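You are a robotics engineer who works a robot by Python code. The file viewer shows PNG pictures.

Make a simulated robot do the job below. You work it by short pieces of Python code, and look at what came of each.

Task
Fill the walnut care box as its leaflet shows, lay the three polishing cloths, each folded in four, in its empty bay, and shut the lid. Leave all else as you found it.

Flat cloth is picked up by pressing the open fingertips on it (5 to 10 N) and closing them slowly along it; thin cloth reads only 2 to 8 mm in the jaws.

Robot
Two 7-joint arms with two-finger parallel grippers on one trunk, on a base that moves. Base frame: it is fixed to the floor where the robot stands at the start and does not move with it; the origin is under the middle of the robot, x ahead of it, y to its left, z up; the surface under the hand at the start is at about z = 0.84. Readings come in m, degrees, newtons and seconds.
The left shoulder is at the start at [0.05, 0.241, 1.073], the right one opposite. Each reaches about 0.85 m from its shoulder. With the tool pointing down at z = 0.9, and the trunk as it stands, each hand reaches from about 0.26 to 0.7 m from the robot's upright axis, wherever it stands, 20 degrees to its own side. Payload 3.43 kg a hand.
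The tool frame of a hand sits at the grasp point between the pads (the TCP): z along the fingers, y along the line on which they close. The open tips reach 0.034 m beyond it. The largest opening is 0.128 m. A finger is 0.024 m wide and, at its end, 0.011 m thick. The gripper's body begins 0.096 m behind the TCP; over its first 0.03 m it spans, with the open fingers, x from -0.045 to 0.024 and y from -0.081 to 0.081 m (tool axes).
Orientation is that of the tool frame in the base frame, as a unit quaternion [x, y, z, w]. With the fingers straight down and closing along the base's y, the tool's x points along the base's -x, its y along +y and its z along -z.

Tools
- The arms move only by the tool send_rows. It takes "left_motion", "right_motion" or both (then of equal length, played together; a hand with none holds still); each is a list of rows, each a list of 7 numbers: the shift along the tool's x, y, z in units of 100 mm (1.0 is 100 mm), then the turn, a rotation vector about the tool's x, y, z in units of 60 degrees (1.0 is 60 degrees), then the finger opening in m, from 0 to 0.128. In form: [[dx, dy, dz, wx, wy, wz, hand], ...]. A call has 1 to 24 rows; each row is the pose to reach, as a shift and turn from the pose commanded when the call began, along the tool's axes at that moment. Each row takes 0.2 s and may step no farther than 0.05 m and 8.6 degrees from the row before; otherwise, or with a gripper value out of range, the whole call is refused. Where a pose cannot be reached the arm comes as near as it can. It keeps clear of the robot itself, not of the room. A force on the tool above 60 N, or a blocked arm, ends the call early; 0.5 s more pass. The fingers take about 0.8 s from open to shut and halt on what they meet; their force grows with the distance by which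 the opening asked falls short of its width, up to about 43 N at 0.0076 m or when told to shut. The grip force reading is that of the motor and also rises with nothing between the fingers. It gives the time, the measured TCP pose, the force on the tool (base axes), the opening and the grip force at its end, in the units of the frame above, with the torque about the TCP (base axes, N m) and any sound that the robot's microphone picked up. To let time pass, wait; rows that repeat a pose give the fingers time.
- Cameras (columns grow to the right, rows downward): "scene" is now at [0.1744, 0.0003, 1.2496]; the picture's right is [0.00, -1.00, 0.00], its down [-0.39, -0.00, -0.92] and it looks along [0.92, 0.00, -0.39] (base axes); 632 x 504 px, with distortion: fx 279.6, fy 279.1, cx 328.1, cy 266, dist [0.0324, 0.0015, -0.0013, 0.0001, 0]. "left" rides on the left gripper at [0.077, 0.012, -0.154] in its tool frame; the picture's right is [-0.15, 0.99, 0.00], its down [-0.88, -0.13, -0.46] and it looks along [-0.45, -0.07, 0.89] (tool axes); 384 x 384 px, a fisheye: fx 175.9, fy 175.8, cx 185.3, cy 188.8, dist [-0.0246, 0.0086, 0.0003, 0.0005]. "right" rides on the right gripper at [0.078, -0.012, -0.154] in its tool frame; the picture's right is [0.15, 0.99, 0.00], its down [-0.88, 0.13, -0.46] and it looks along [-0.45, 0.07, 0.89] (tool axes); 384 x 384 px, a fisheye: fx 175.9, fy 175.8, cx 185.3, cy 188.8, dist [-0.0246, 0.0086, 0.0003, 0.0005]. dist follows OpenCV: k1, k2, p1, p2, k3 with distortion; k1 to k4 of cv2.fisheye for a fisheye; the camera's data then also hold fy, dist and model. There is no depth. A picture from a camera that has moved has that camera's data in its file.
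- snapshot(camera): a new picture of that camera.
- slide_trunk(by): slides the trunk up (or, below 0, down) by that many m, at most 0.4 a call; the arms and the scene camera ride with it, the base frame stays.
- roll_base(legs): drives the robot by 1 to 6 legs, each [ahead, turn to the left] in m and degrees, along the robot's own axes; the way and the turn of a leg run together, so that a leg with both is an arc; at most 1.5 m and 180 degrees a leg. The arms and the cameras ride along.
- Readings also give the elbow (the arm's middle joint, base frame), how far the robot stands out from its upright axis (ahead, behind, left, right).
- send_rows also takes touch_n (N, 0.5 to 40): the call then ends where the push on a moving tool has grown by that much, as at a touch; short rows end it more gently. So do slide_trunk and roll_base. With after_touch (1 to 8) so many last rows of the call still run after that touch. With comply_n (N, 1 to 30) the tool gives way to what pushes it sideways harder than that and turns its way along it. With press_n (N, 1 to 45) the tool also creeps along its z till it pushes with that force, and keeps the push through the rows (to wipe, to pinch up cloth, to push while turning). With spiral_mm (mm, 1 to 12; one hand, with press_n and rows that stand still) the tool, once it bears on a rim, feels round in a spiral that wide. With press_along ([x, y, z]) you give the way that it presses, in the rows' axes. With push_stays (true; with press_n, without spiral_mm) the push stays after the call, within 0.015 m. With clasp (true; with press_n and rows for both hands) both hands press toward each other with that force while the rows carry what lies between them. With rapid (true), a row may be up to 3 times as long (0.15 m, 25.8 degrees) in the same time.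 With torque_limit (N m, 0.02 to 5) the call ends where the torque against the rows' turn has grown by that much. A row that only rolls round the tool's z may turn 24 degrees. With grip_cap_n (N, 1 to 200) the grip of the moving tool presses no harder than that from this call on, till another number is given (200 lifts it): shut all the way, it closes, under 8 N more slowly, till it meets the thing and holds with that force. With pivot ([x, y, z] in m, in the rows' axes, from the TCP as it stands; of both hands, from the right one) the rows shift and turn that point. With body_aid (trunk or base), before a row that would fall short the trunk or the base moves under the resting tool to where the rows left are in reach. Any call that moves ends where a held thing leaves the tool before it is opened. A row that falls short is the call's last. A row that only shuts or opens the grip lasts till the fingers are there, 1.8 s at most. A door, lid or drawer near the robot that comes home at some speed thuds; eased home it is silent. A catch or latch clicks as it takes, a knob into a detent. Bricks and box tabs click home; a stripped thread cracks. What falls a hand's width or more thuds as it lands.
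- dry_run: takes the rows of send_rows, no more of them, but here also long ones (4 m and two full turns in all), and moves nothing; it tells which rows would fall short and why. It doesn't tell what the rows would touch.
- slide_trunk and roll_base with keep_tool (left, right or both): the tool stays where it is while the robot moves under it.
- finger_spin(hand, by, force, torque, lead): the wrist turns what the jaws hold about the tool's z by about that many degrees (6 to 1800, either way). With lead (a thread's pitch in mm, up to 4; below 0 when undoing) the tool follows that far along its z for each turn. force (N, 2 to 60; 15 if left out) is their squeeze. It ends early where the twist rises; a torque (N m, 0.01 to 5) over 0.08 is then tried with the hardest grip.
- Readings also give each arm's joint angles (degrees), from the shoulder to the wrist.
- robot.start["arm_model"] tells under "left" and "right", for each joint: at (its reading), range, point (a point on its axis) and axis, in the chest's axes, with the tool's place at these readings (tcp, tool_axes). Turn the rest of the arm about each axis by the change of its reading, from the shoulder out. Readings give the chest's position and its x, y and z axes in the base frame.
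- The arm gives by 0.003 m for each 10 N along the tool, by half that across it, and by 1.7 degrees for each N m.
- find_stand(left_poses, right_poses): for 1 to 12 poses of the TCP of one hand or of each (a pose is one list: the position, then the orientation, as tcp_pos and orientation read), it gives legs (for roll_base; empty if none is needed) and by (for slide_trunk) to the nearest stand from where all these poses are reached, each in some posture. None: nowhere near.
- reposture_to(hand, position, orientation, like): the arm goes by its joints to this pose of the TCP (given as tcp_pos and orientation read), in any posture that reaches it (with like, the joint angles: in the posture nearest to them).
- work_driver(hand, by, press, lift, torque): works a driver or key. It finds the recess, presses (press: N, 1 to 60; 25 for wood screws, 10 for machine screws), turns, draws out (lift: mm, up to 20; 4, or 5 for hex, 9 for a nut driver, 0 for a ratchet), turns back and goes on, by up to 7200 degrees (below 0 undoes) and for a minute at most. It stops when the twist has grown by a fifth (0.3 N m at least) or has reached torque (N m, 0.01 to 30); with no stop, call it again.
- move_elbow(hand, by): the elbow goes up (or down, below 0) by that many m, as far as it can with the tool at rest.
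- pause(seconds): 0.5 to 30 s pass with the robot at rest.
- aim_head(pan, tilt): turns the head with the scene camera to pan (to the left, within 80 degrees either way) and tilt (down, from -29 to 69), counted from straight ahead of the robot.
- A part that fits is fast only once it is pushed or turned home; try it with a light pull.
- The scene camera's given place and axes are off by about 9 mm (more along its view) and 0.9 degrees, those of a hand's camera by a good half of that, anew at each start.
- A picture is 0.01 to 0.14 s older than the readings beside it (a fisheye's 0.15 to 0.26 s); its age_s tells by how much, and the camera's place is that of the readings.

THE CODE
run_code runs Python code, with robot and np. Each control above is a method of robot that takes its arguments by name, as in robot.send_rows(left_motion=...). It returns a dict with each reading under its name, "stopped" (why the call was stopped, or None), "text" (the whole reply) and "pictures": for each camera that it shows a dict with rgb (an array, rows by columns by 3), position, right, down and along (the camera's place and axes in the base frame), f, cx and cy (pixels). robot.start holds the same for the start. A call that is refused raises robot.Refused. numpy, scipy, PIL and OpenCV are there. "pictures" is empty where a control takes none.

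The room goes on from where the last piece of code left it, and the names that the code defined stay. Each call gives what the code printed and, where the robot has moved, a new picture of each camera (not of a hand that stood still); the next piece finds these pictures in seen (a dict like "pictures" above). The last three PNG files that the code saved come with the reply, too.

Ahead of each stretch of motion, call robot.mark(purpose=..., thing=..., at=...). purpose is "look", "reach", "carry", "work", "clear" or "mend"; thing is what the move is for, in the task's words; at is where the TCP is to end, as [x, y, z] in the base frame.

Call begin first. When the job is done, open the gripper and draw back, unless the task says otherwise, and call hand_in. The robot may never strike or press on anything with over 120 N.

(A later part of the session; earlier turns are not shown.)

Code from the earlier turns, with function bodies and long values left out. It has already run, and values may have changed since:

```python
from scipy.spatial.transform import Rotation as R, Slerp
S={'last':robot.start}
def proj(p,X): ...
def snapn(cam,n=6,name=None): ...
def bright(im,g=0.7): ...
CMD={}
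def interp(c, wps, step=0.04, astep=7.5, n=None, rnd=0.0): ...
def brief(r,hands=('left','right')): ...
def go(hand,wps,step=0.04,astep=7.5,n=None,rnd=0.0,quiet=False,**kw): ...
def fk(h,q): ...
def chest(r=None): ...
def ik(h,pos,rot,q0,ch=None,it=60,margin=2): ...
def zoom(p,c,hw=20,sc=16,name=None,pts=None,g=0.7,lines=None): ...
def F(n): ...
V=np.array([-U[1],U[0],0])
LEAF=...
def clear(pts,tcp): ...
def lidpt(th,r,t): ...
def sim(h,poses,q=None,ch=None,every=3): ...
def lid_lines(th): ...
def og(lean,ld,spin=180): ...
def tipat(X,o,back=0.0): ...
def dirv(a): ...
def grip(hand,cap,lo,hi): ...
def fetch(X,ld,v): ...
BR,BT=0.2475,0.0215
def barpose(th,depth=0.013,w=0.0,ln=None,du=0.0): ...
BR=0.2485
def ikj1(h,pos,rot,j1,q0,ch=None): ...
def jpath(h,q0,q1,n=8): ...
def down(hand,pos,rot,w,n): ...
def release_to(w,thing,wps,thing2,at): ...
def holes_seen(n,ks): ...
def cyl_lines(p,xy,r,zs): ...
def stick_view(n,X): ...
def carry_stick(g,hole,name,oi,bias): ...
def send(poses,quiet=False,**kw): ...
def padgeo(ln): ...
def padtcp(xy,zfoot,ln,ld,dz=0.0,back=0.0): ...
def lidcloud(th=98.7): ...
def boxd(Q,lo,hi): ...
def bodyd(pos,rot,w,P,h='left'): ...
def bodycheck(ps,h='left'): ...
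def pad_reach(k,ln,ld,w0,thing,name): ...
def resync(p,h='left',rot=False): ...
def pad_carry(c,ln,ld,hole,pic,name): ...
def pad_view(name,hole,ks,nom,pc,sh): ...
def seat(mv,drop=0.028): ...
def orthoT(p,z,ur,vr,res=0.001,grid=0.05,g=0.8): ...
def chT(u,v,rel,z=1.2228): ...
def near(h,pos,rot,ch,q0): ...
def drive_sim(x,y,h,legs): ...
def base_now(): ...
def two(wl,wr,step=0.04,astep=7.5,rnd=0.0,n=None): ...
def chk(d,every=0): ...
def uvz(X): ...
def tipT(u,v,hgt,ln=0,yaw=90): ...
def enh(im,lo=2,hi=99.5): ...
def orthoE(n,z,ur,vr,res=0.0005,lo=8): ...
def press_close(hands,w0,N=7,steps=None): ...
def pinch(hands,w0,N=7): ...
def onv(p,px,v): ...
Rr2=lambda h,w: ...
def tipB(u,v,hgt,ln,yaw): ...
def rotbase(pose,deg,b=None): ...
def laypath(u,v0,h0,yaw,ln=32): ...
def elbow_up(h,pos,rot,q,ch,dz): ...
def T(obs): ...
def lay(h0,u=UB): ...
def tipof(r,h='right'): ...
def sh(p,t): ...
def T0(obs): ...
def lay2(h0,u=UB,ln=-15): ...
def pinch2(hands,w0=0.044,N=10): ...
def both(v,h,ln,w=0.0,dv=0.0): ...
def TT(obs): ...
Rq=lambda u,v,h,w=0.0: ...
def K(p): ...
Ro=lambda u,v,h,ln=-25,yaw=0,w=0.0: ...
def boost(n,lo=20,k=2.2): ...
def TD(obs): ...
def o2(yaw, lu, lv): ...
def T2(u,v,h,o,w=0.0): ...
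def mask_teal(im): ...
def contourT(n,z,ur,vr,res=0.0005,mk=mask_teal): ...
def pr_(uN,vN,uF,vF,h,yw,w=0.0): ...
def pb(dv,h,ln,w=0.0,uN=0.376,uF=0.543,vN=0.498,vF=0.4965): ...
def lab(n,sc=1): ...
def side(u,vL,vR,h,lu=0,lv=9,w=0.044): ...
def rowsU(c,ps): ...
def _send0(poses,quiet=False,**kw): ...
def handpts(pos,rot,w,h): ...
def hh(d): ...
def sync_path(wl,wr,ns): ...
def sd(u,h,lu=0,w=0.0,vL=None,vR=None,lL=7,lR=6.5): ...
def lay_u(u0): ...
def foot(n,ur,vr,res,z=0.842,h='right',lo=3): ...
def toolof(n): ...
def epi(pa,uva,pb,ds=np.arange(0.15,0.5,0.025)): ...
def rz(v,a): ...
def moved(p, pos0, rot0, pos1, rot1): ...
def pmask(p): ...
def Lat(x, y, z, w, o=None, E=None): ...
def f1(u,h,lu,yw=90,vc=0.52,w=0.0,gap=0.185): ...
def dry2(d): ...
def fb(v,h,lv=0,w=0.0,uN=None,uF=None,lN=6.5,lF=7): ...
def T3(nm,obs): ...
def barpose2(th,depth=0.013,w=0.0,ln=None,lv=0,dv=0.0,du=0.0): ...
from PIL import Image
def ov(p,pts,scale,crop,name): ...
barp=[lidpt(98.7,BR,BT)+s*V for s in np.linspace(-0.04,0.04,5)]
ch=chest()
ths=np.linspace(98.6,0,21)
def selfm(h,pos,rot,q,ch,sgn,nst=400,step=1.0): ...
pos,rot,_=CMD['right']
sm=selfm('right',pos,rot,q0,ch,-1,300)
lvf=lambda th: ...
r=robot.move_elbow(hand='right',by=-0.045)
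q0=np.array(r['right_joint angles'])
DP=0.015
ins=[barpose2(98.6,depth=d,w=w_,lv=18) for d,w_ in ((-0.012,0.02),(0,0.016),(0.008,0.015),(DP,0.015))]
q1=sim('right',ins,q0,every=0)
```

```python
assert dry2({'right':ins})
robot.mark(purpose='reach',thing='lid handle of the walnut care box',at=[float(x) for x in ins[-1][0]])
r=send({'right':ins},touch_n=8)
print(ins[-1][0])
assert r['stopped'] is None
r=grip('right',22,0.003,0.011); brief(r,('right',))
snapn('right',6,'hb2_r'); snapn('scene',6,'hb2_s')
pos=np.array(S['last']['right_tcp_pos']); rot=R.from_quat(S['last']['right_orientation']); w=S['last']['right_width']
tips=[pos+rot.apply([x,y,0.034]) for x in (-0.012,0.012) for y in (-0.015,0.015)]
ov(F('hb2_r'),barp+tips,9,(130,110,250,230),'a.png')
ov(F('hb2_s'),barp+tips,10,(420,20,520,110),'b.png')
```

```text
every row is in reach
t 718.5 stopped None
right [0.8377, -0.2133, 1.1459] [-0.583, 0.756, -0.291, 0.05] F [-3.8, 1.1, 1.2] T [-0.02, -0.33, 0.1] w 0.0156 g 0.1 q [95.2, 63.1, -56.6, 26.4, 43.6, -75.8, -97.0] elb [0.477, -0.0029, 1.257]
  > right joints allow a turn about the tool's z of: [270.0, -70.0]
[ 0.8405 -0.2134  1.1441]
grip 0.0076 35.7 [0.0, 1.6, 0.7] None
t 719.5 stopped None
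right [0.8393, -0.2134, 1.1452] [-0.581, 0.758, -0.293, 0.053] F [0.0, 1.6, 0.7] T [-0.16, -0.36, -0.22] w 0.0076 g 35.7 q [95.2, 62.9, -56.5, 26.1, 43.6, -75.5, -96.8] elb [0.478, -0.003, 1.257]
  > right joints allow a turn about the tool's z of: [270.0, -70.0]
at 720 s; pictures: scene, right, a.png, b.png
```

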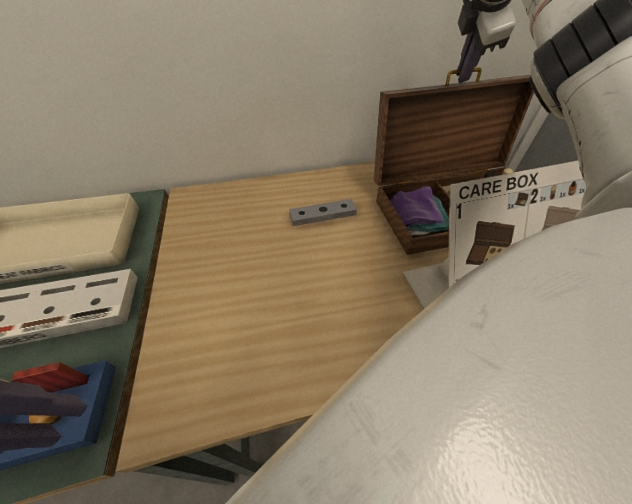

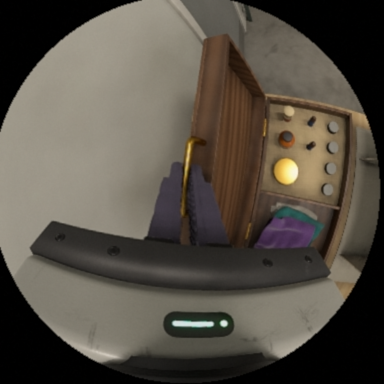

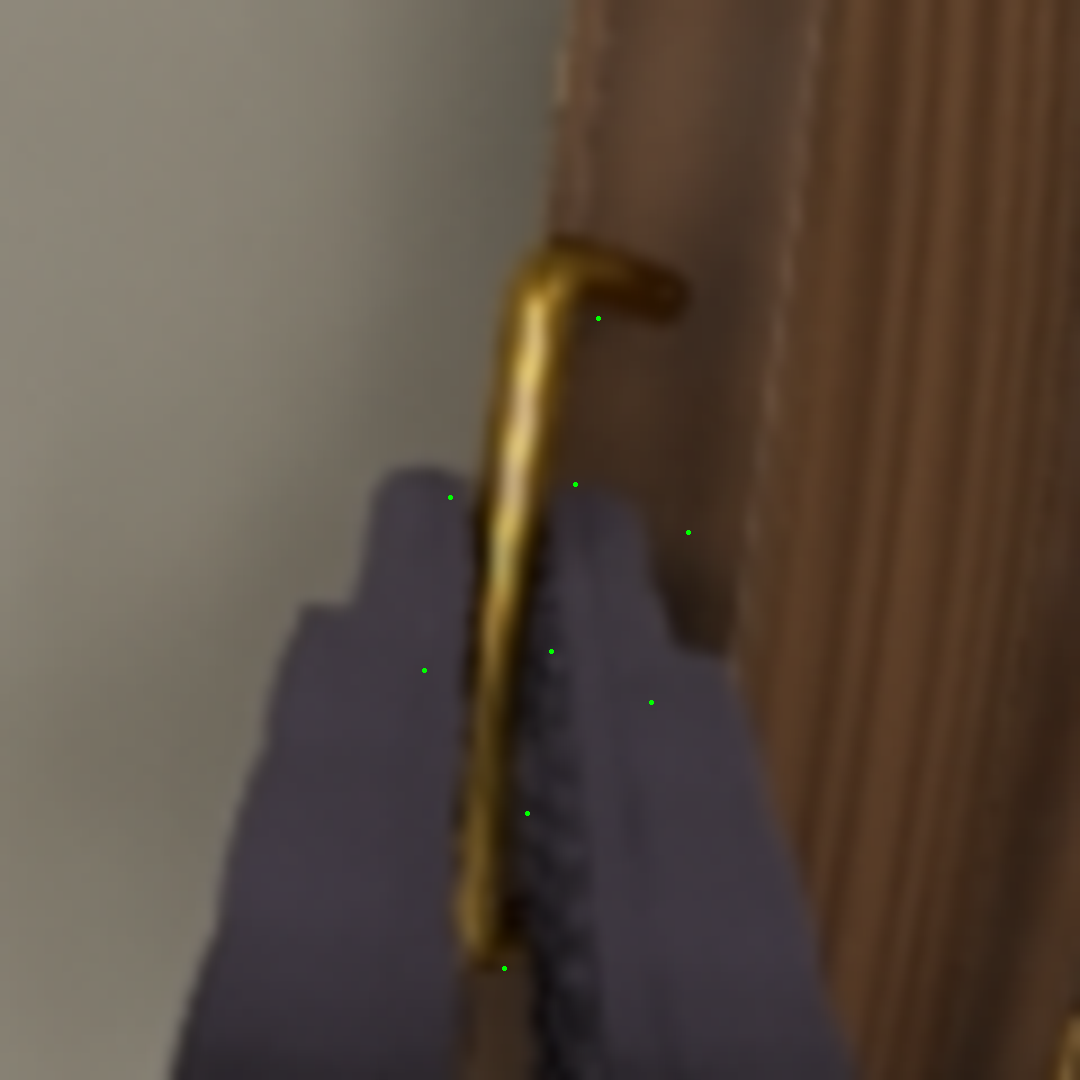

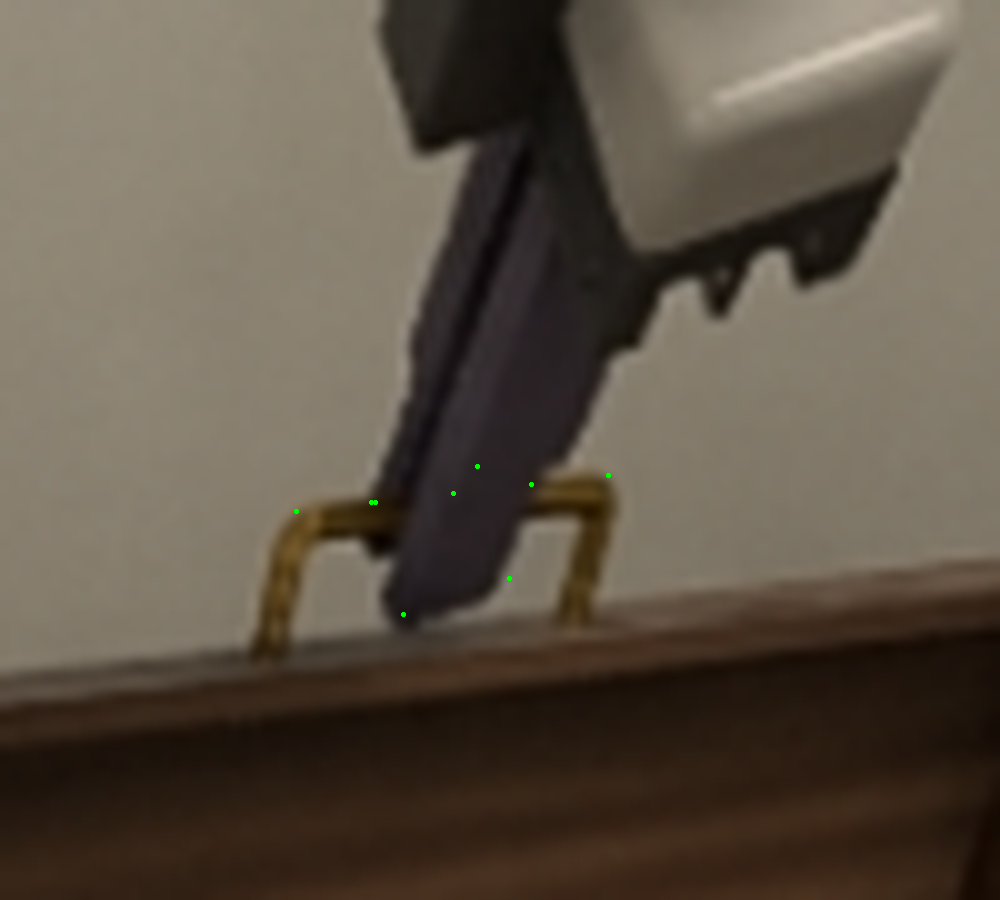

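```python
robot.mark(purpose='work',thing='lid of the walnut care box',at=[float(x) for x in barpose2(0,depth=DP)[0]])
ths=[97,94,90,85.5,81,76.5,72,67.5,63,58.5,54,50,47,45]
ps=[barpose2(th,depth=DP,lv=lvf(th)) for th in ths]
assert dry2({'right':ps})
r=send({'right':ps}); print(ps[-1][0])
snapn('right',6,'hb3_r'); snapn('scene',6,'hb3_s')
def lidov(n,th):
    pos=np.array(S['last']['right_tcp_pos']); rot=R.from_quat(S['last']['right_orientation'])
    tips=[pos+rot.apply([x,y,0.034]) for x in (-0.012,0.012) for y in (-0.015,0.015)]
    bp=[lidpt(th,BR,BT)+s*V for s in np.linspace(-0.04,0.04,5)]
    ov(F(n+'_r'),bp+tips,9,(130,110,250,230),'a.png')
    c=np.ravel(proj(F(n+'_s'),bp[2])).astype(int)
    ov(F(n+'_s'),bp+tips,10,(c[0]-50,c[1]-45,c[0]+50,c[1]+45),'b.png')
lidov('hb3',45)
sim('right',[barpose2(th,depth=DP,lv=lvf(th)) for th in np.linspace(45,0,19)],every=3)
```

```text
every row is in reach
t 722.7 stopped None
right [0.6291, -0.1798, 1.0949] [-0.641, 0.763, -0.081, -0.015] F [-1.4, 4.1, -0.5] T [-0.17, -0.25, 0.27] w 0.0076 g 34.8 q [75.8, 98.6, -60.6, 73.5, 79.7, -99.8, -86.4] elb [0.323, -0.103, 1.249]
  > right joints allow a turn about the tool's z of: [250.0, -80.0]
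[ 0.631  -0.181   1.0957]
0 [ 0.631 -0.181  1.096] [  76.   98.  -60.   73.   79. -100.  -87.] 0.0001 [ 0.33 -0.1   1.25] [0.225 0.187 0.141]
3 [ 0.609 -0.178  1.073] [ 75. 101. -64.  74.  85. -99. -87.] 0.0 [ 0.31 -0.11  1.25] [0.237 0.182 0.119]
6 [ 0.59  -0.175  1.048] [ 73. 103. -69.  75.  89. -97. -88.] 0.0 [ 0.3  -0.11  1.25] [0.245 0.171 0.102]
9 [ 0.574 -0.174  1.02 ] [ 72. 103. -74.  73.  94. -95. -89.] 0.0 [ 0.3  -0.11  1.25] [0.247 0.153 0.092]
12 [ 0.562 -0.172  0.99 ] [ 71. 104. -79.  74.  97. -90. -90.] 0.0 [ 0.3  -0.11  1.25] [0.251 0.132 0.085]
15 [ 0.553 -0.17   0.959] [ 70. 104. -84.  76.  99. -85. -89.] 0.0 [ 0.3  -0.11  1.25] [0.251 0.109 0.081]
18 [ 0.548 -0.169  0.926] [ 68. 103. -89.  75. 101. -80. -90.] 0.0 [ 0.3  -0.11  1.25] [0.244 0.084 0.083]
min clearance [0.225 0.084 0.081] max err 0.0001 end q [ 68. 103. -89.  75. 101. -80. -90.]
at 723 s; pictures: scene, right, a.png, b.png
```

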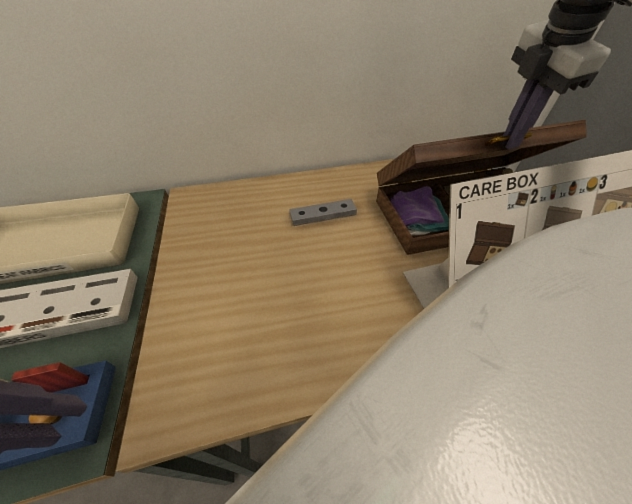

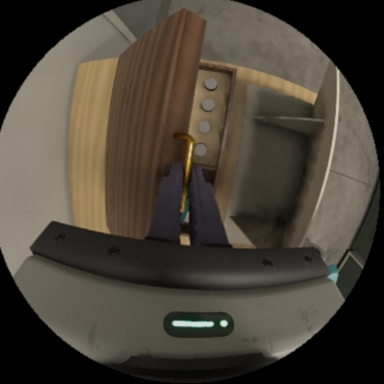

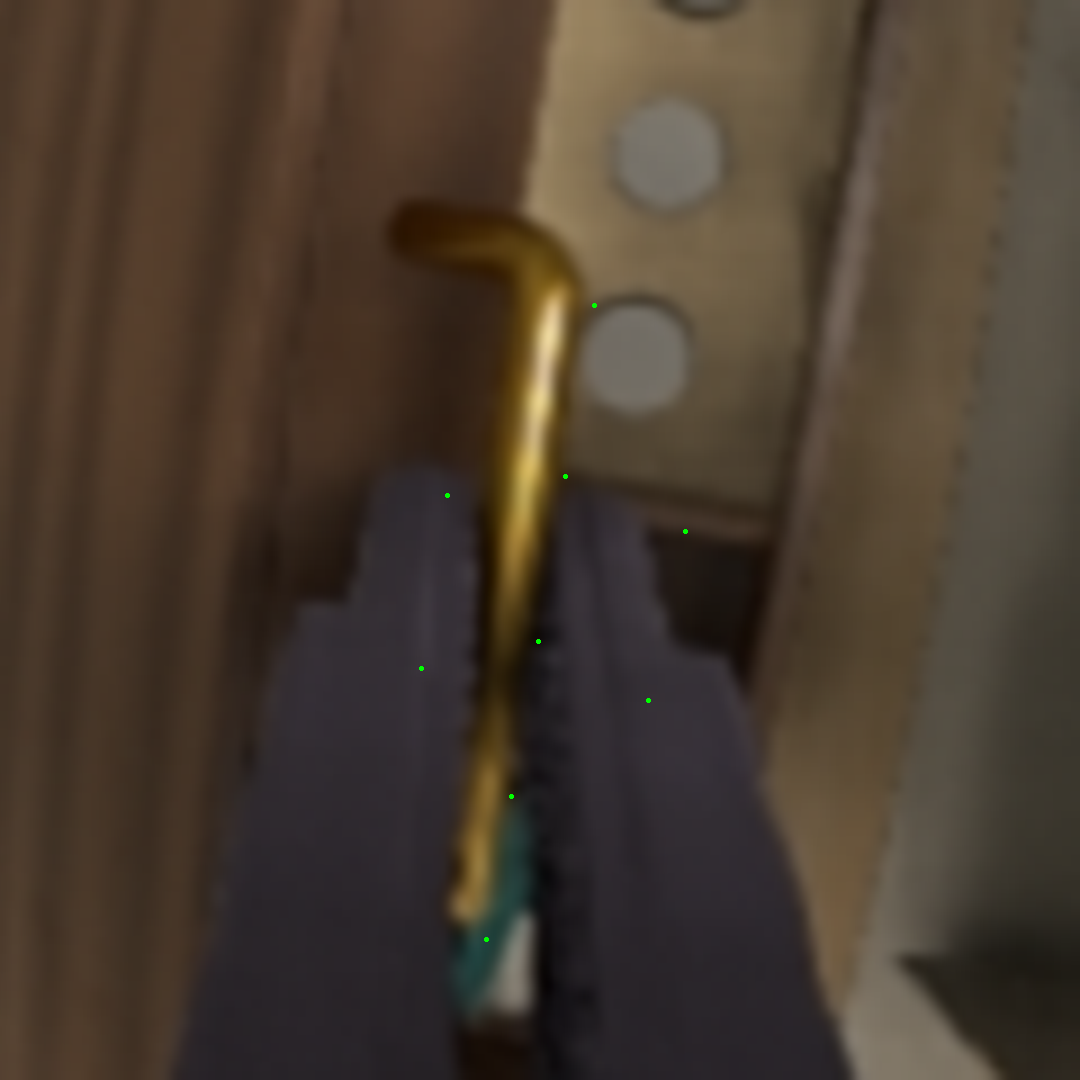

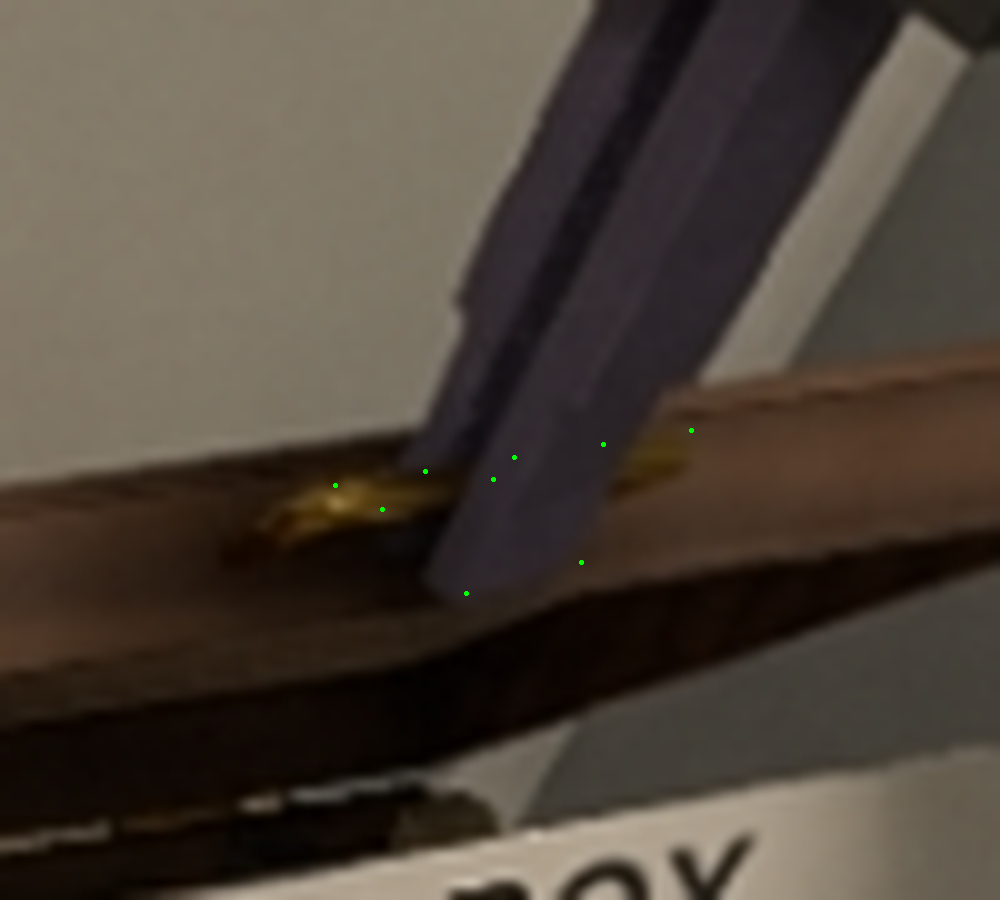

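```python
ths=[43,39.5,35.5,31.5,27.5,23.5,19.5,16,13,11,10]
ps=[barpose2(th,depth=DP,lv=lvf(th)) for th in ths]
assert dry2({'right':ps})
r=send({'right':ps}); print(ps[-1][0])
snapn('right',6,'hb4_r'); p=snapn('scene',6,'hb4_s')
pos=np.array(S['last']['right_tcp_pos']); rot=R.from_quat(S['last']['right_orientation'])
tips=[pos+rot.apply([x,y,0.034]) for x in (-0.012,0.012) for y in (-0.015,0.015)]
bp=[lidpt(10,BR,BT)+s*V for s in np.linspace(-0.04,0.04,5)]
ov(F('hb4_r'),bp+tips,9,(130,110,250,230),'a.png')
Image.fromarray(p['rgb']).crop((340,0,632,290)).resize((1168,1160),Image.LANCZOS).save('b.png')
sim('right',[barpose2(th,depth=DP,lv=lvf(th)) for th in np.linspace(10,-1,12)],every=3)
```

```text
every row is in reach
t 725.2 stopped None
right [0.5546, -0.1693, 0.9676] [-0.644, 0.762, 0.046, -0.036] F [-0.5, 2.8, -2.3] T [0.11, -0.18, 0.37] w 0.0076 g 35.0 q [68.6, 105.0, -82.1, 76.2, 98.7, -85.6, -89.3] elb [0.293, -0.11, 1.257]
  > right joints allow a turn about the tool's z of: [260.0, -80.0]
[ 0.5555 -0.1706  0.9692]
0 [ 0.556 -0.171  0.969] [ 69. 105. -82.  75.  98. -86. -89.] 0.0001 [ 0.3  -0.11  1.26] [0.253 0.117 0.082]
3 [ 0.553 -0.17   0.956] [ 68. 104. -84.  76.  99. -84. -89.] 0.0 [ 0.3  -0.11  1.26] [0.252 0.107 0.081]
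6 [ 0.55  -0.17   0.944] [ 68. 104. -86.  76. 100. -82. -90.] 0.0 [ 0.3  -0.11  1.25] [0.25  0.097 0.081]
9 [ 0.549 -0.169  0.931] [ 67. 103. -88.  75. 101. -80. -90.] 0.0 [ 0.3  -0.11  1.25] [0.246 0.087 0.082]
11 [ 0.548 -0.169  0.922] [ 67. 103. -89.  75. 101. -79. -90.] 0.0 [ 0.3  -0.11  1.25] [0.244 0.081 0.083]
min clearance [0.244 0.081 0.081] max err 0.0001 end q [ 67. 103. -89.  75. 101. -79. -90.]
at 725 s; pictures: scene, right, a.png, b.png
```

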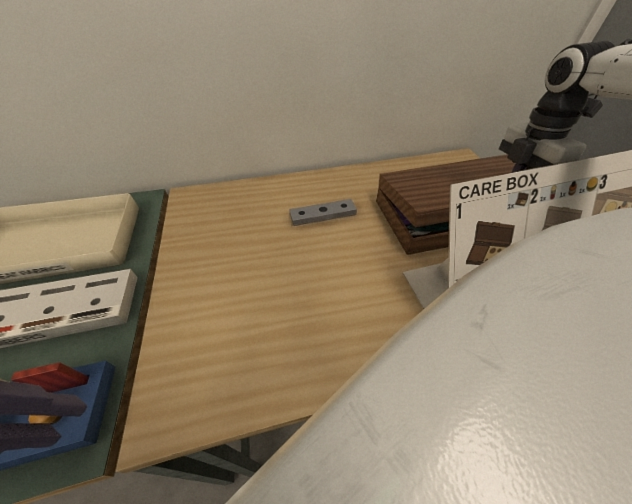

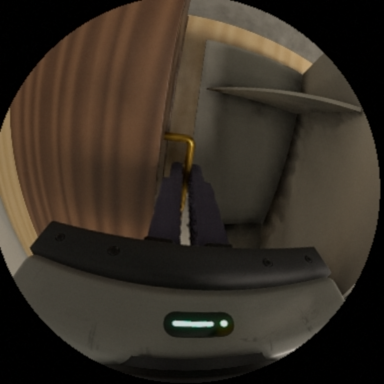

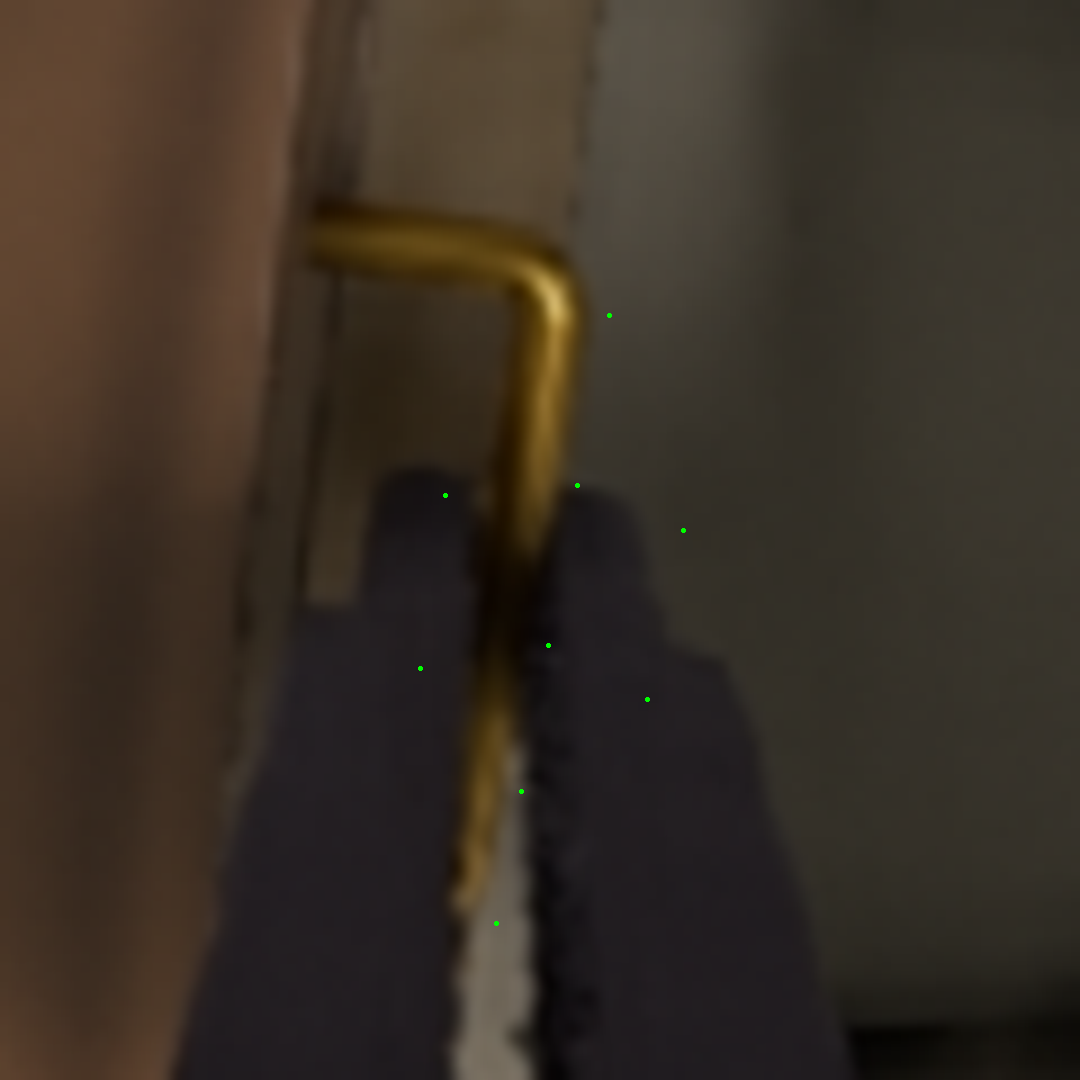

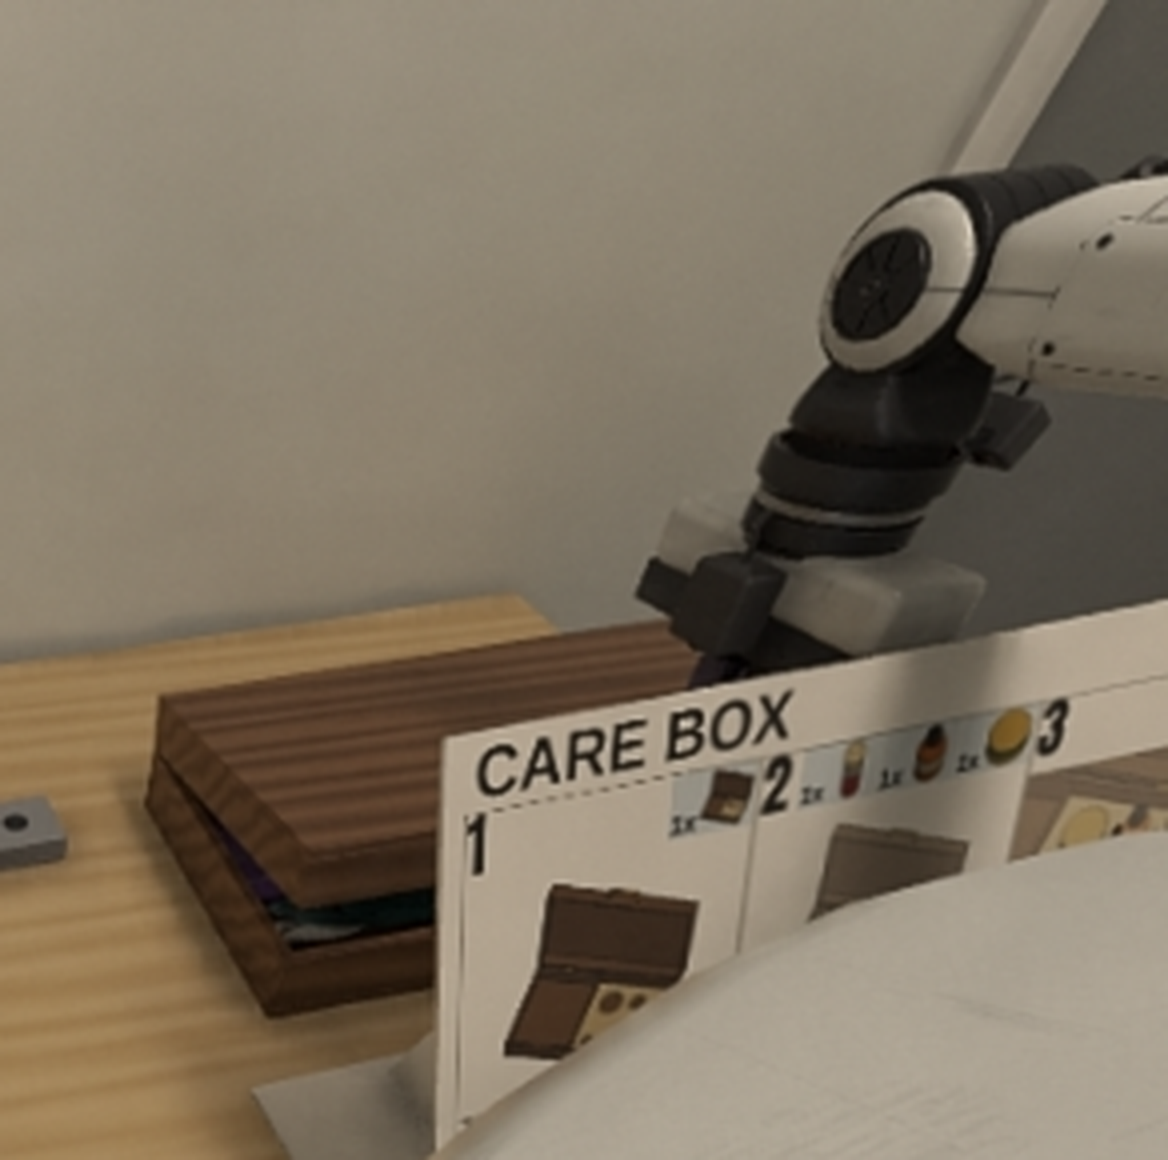

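```python
ths=[8.5,7,5.5,4.2,3,2,1.2,0.5,0,-0.4]
ps=[barpose2(th,depth=DP,lv=0) for th in ths]
assert dry2({'right':ps})
r=send({'right':ps},touch_n=7); print(ps[-1][0])
snapn('right',6,'hb5_r'); p=snapn('scene',8,'hb5_s')
Image.fromarray(p['rgb']).crop((360,130,520,290)).resize((1120,1120),Image.LANCZOS).save('b.png')
```

```text
every row is in reach
t 727.6 stopped None
right [0.5483, -0.1682, 0.9264] [-0.644, 0.762, 0.051, -0.042] F [-0.9, 3.9, 4.7] T [-0.27, -0.17, 0.35] w 0.0076 g 34.4 q [66.4, 103.4, -88.2, 75.4, 101.2, -78.5, -89.8] elb [0.301, -0.108, 1.254]
  > right joints allow a turn about the tool's z of: [260.0, -80.0]
[ 0.5483 -0.1694  0.9246]
at 728 s; pictures: scene, right, b.png
```

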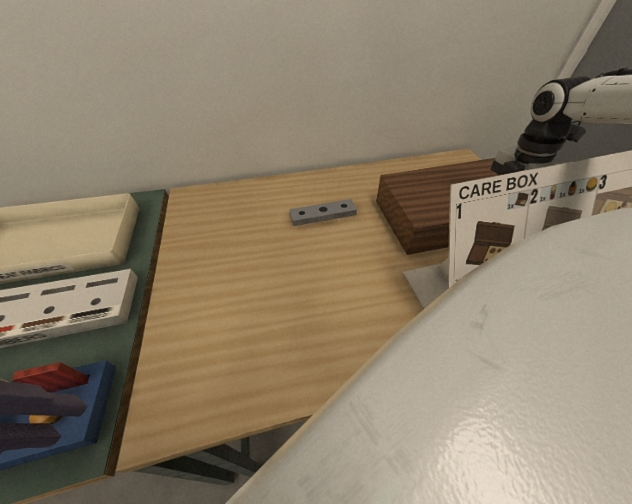

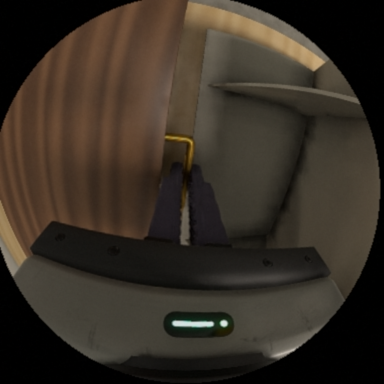

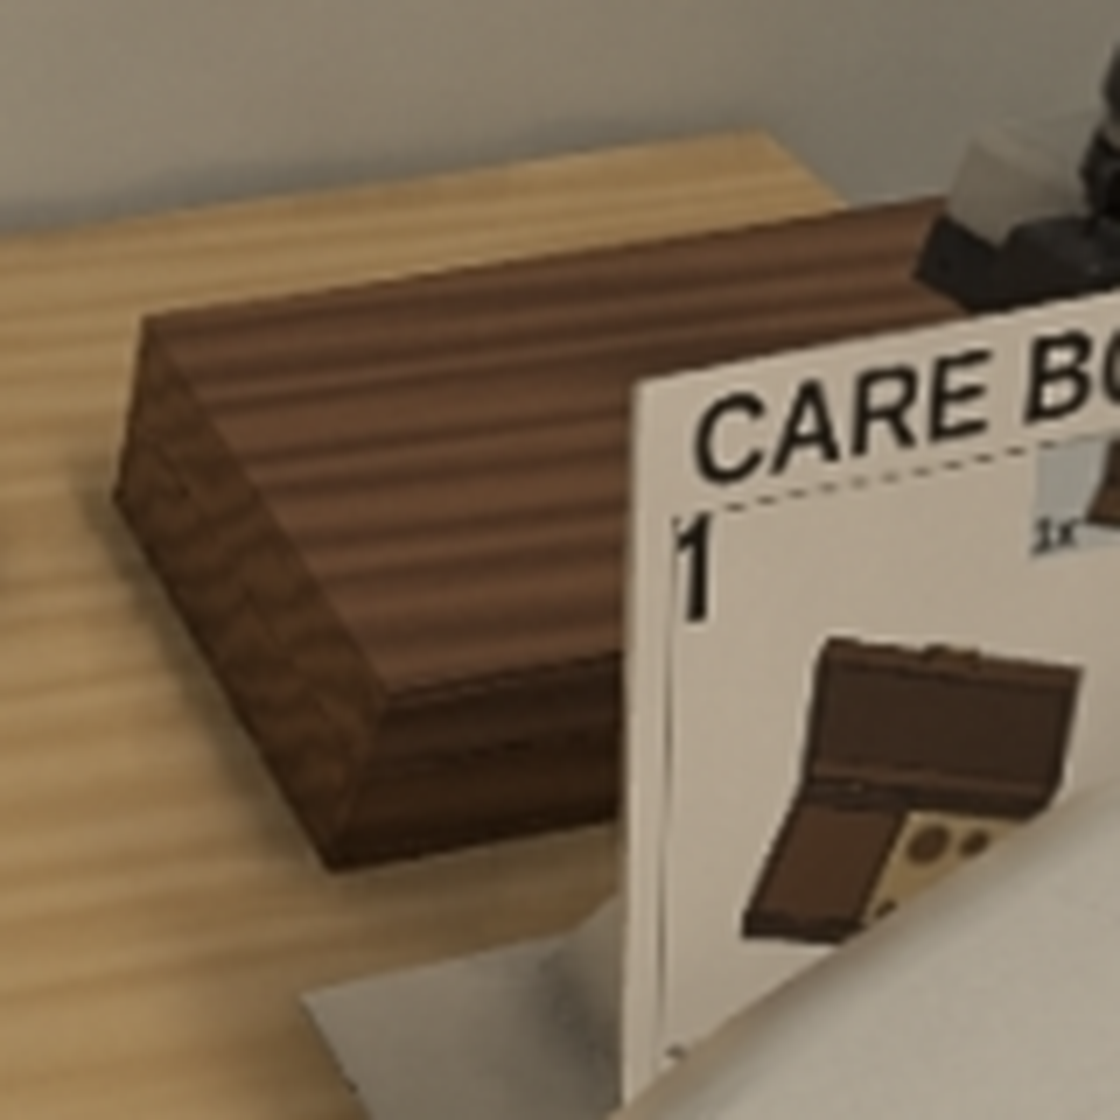

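```python
rel=[barpose2(0,depth=DP,w=0.014)]*2
up=[barpose2(0,depth=d,w=0.014) for d in (0.004,-0.015)]+[barpose2(0,depth=-0.045,w=0.018)]
away=interp(up[-1],[T2(0.59,-0.05,0.20,o2(85,-4,0),0.03),T2(0.60,0.10,0.26,o2(65,4,0),0.06),T2(0.57,0.27,0.26,o2(45,6,0),0.08)],rnd=1.0)
path=rel+up+away; print(len(path))
sim('right',path,every=2)
print([round(float(bodyd(np.array(p_[0]),p_[1],p_[2],LEAF,'right')),3) for p_ in path])
lf=[(CMD['left'][0],CMD['left'][1],float(w_)) for w_ in np.interp(range(len(path)),[0,6,len(path)-1],[0.02,0.02,0.08])]
hh({'left':lf,'right':path})
ok=dry2({'right':path,'left':lf})
```

```text
16
0 [ 0.548 -0.169  0.926] [ 66. 103. -88.  75. 101. -79. -90.] 0.0 [ 0.3  -0.11  1.25] [0.245 0.084 0.083]
2 [ 0.55  -0.17   0.937] [ 67. 103. -86.  75. 100. -81. -90.] 0.0 [ 0.3  -0.11  1.25] [0.247 0.093 0.083]
4 [ 0.557 -0.171  0.986] [ 69. 104. -79.  74.  97. -90. -90.] 0.0 [ 0.3  -0.11  1.26] [0.25  0.13  0.083]
6 [ 0.572 -0.15   1.057] [  72.  104.  -67.   78.   94. -101.  -81.] 0.0 [ 0.3  -0.11  1.26] [0.254 0.178 0.083]
8 [ 0.587 -0.093  1.098] [  74.  103.  -60.   88.   94. -106.  -61.] 0.0 [ 0.3  -0.11  1.26] [0.249 0.2   0.087]
10 [ 0.601 -0.022  1.126] [  77.   98.  -55.   98.   94. -109.  -37.] 0.0 [ 0.32 -0.1   1.25] [0.229 0.206 0.095]
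12 [0.605 0.054 1.135] [  78.   91.  -52.  106.   94. -111.  -13.] 0.0 [ 0.36 -0.09  1.24] [0.199 0.194 0.092]
14 [0.604 0.132 1.135] [  83.   81.  -56.  112.   95. -113.   11.] 0.0001 [ 0.4  -0.07  1.24] [0.166 0.166 0.109]
15 [0.604 0.171 1.135] [  88.   76.  -61.  114.   95. -113.   22.] 0.0 [ 0.43 -0.05  1.24] [0.157 0.157 0.134]
min clearance [0.157 0.084 0.082] max err 0.0001 end q [  88.   76.  -61.  114.   95. -113.   22.]
[0.014, 0.014, 0.014, 0.014, 0.014, 0.029, 0.051, 0.05, 0.048, 0.047, 0.047, 0.045, 0.042, 0.065, 0.093, 0.116]
hand-hand [0.68  0.68  0.682 0.684 0.69  0.677 0.662 0.635 0.598 0.559 0.522 0.483
 0.444 0.405 0.368 0.331]
every row is in reach
at 728 s; pictures: scene
```

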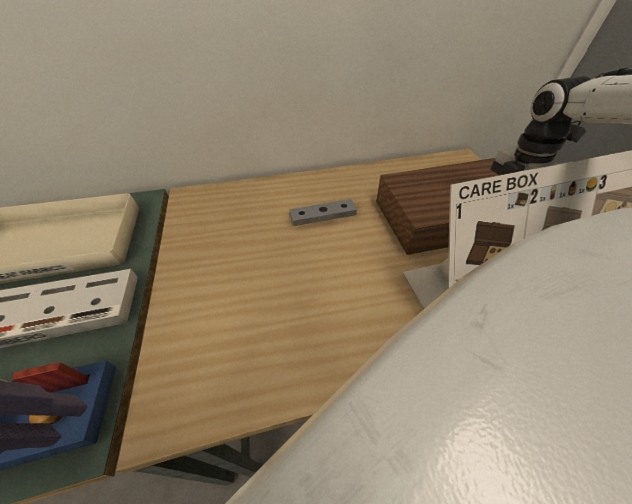

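```python
away=interp(up[-1],[T2(0.59,-0.05,0.20,o2(85,-4,0),0.03),T2(0.605,0.10,0.255,o2(65,8,0),0.06),T2(0.58,0.27,0.25,o2(45,14,0),0.08)],rnd=1.0)
path=up+away
lf=[(CMD['left'][0],CMD['left'][1],float(w_)) for w_ in np.interp(range(len(path)),[0,4,len(path)-1],[0.02,0.02,0.08])]
sim('right',path,every=0); assert min(bodyd(np.array(p_[0]),p_[1],p_[2],LEAF,'right') for p_ in path)>0.012
assert dry2({'right':path,'left':lf})
robot.mark(purpose='clear',thing='lid handle of the walnut care box',at=[float(x) for x in path[-1][0]])
r=go('right',[(None,None,0.014)],n=1,grip_cap_n=200)
assert r['right_width']>0.012
r=send({'right':path,'left':lf})
p=snapn('scene',8,'end_s'); Image.fromarray(p['rgb']).resize((1264,1008),Image.LANCZOS).save('a.png')
p=snapn('right',8,'end_r'); Image.fromarray(bright(p['rgb'],0.7)).resize((1152,1152),Image.LANCZOS).save('b.png')
```

```text
min clearance [0.154 0.093 0.082] max err 0.0 end q [  79.   79.  -53.  121.   88. -109.   24.]
every row is in reach
t 730.0 stopped None
right [0.5485, -0.1682, 0.9312] [-0.642, 0.764, 0.054, -0.043] F [-1.9, 0.0, -0.4] T [0.03, -0.22, -0.02] w 0.0137 g 0.0 q [66.5, 103.5, -87.3, 75.3, 101.0, -79.9, -89.6] elb [0.301, -0.108, 1.254]
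  > right joints allow a turn about the tool's z of: [260.0, -80.0]
t 734.1 stopped None
right [0.6073, 0.1693, 1.1169] [-0.301, 0.946, -0.057, 0.107] F [-2.2, 0.2, -0.4] T [-0.02, -0.45, 0.01] w 0.0806 g 0.1 q [76.2, 78.9, -51.3, 121.7, 87.3, -108.5, 24.1] elb [0.415, -0.061, 1.227]
left [0.4363, 0.6197, 1.0521] [-0.303, 0.948, -0.091, 0.029] F [0.0, 2.1, -1.7] T [-0.5, -0.07, -0.14] w 0.0806 g 0.2 q [82.3, 37.5, -71.2, 119.5, -89.6, 94.3, -83.8] elb [0.252, 0.9, 1.204]
  > left joints allow a turn about the tool's z of: [80.0, -250.0]
  > right joints allow a turn about the tool's z of: [140.0, -190.0]
at 734 s; pictures: scene, right, left, a.png, b.png
```

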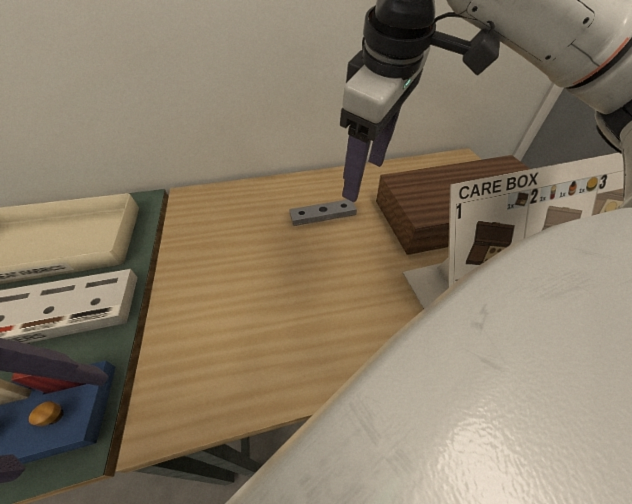

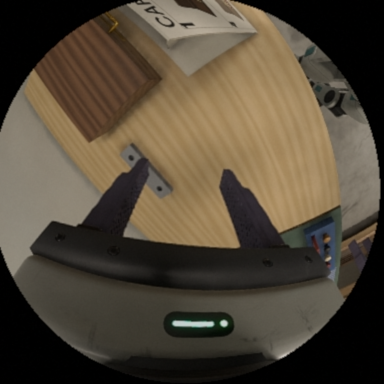

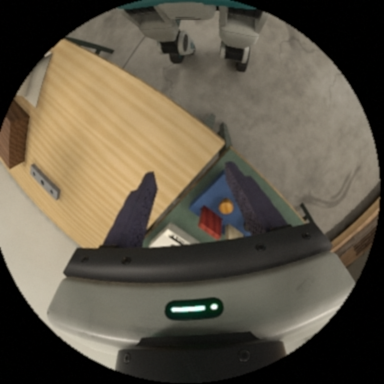

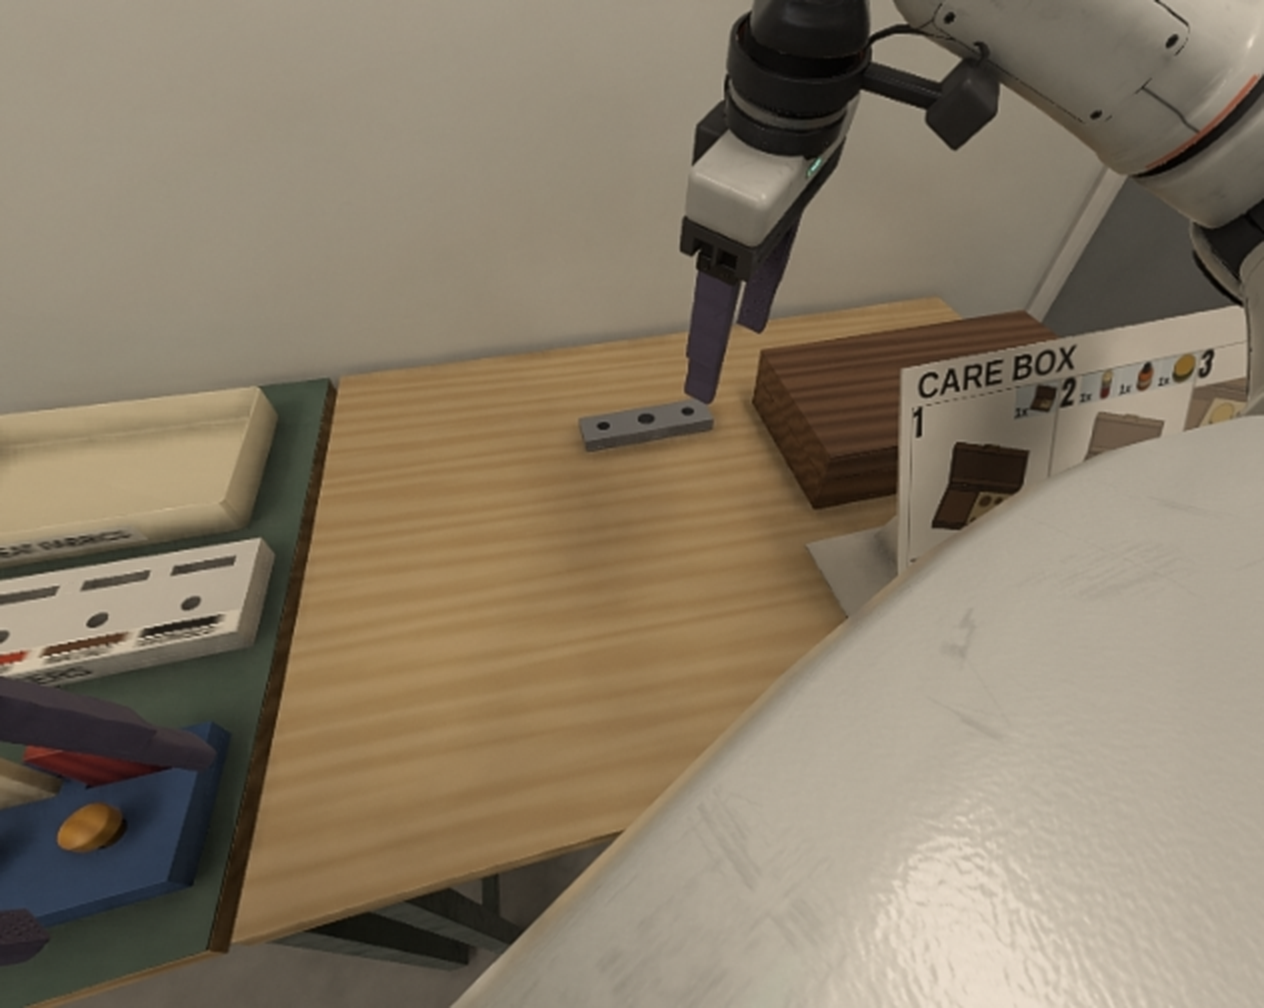

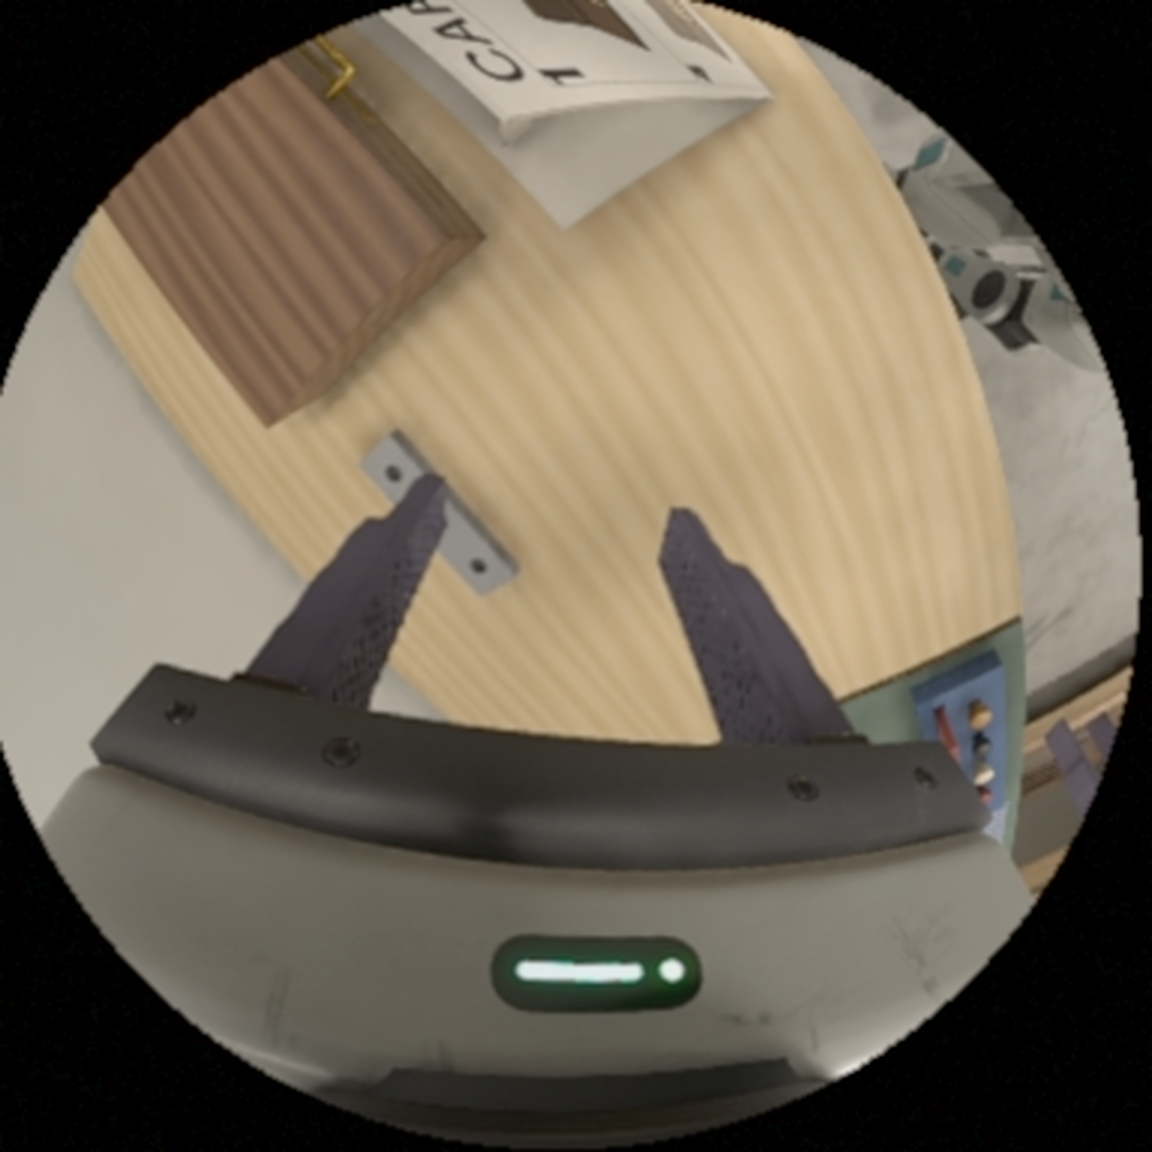

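```python
p=snapn('right',16,'end_r'); zoom(p,(128,45),(45,45),12,'a.png',g=0.6)
p=snapn('scene',16,'end_s'); zoom(p,(415,215),(45,45),12,'b.png',g=0.55)
```

```text
at 734 s; pictures: a.png, b.png
```

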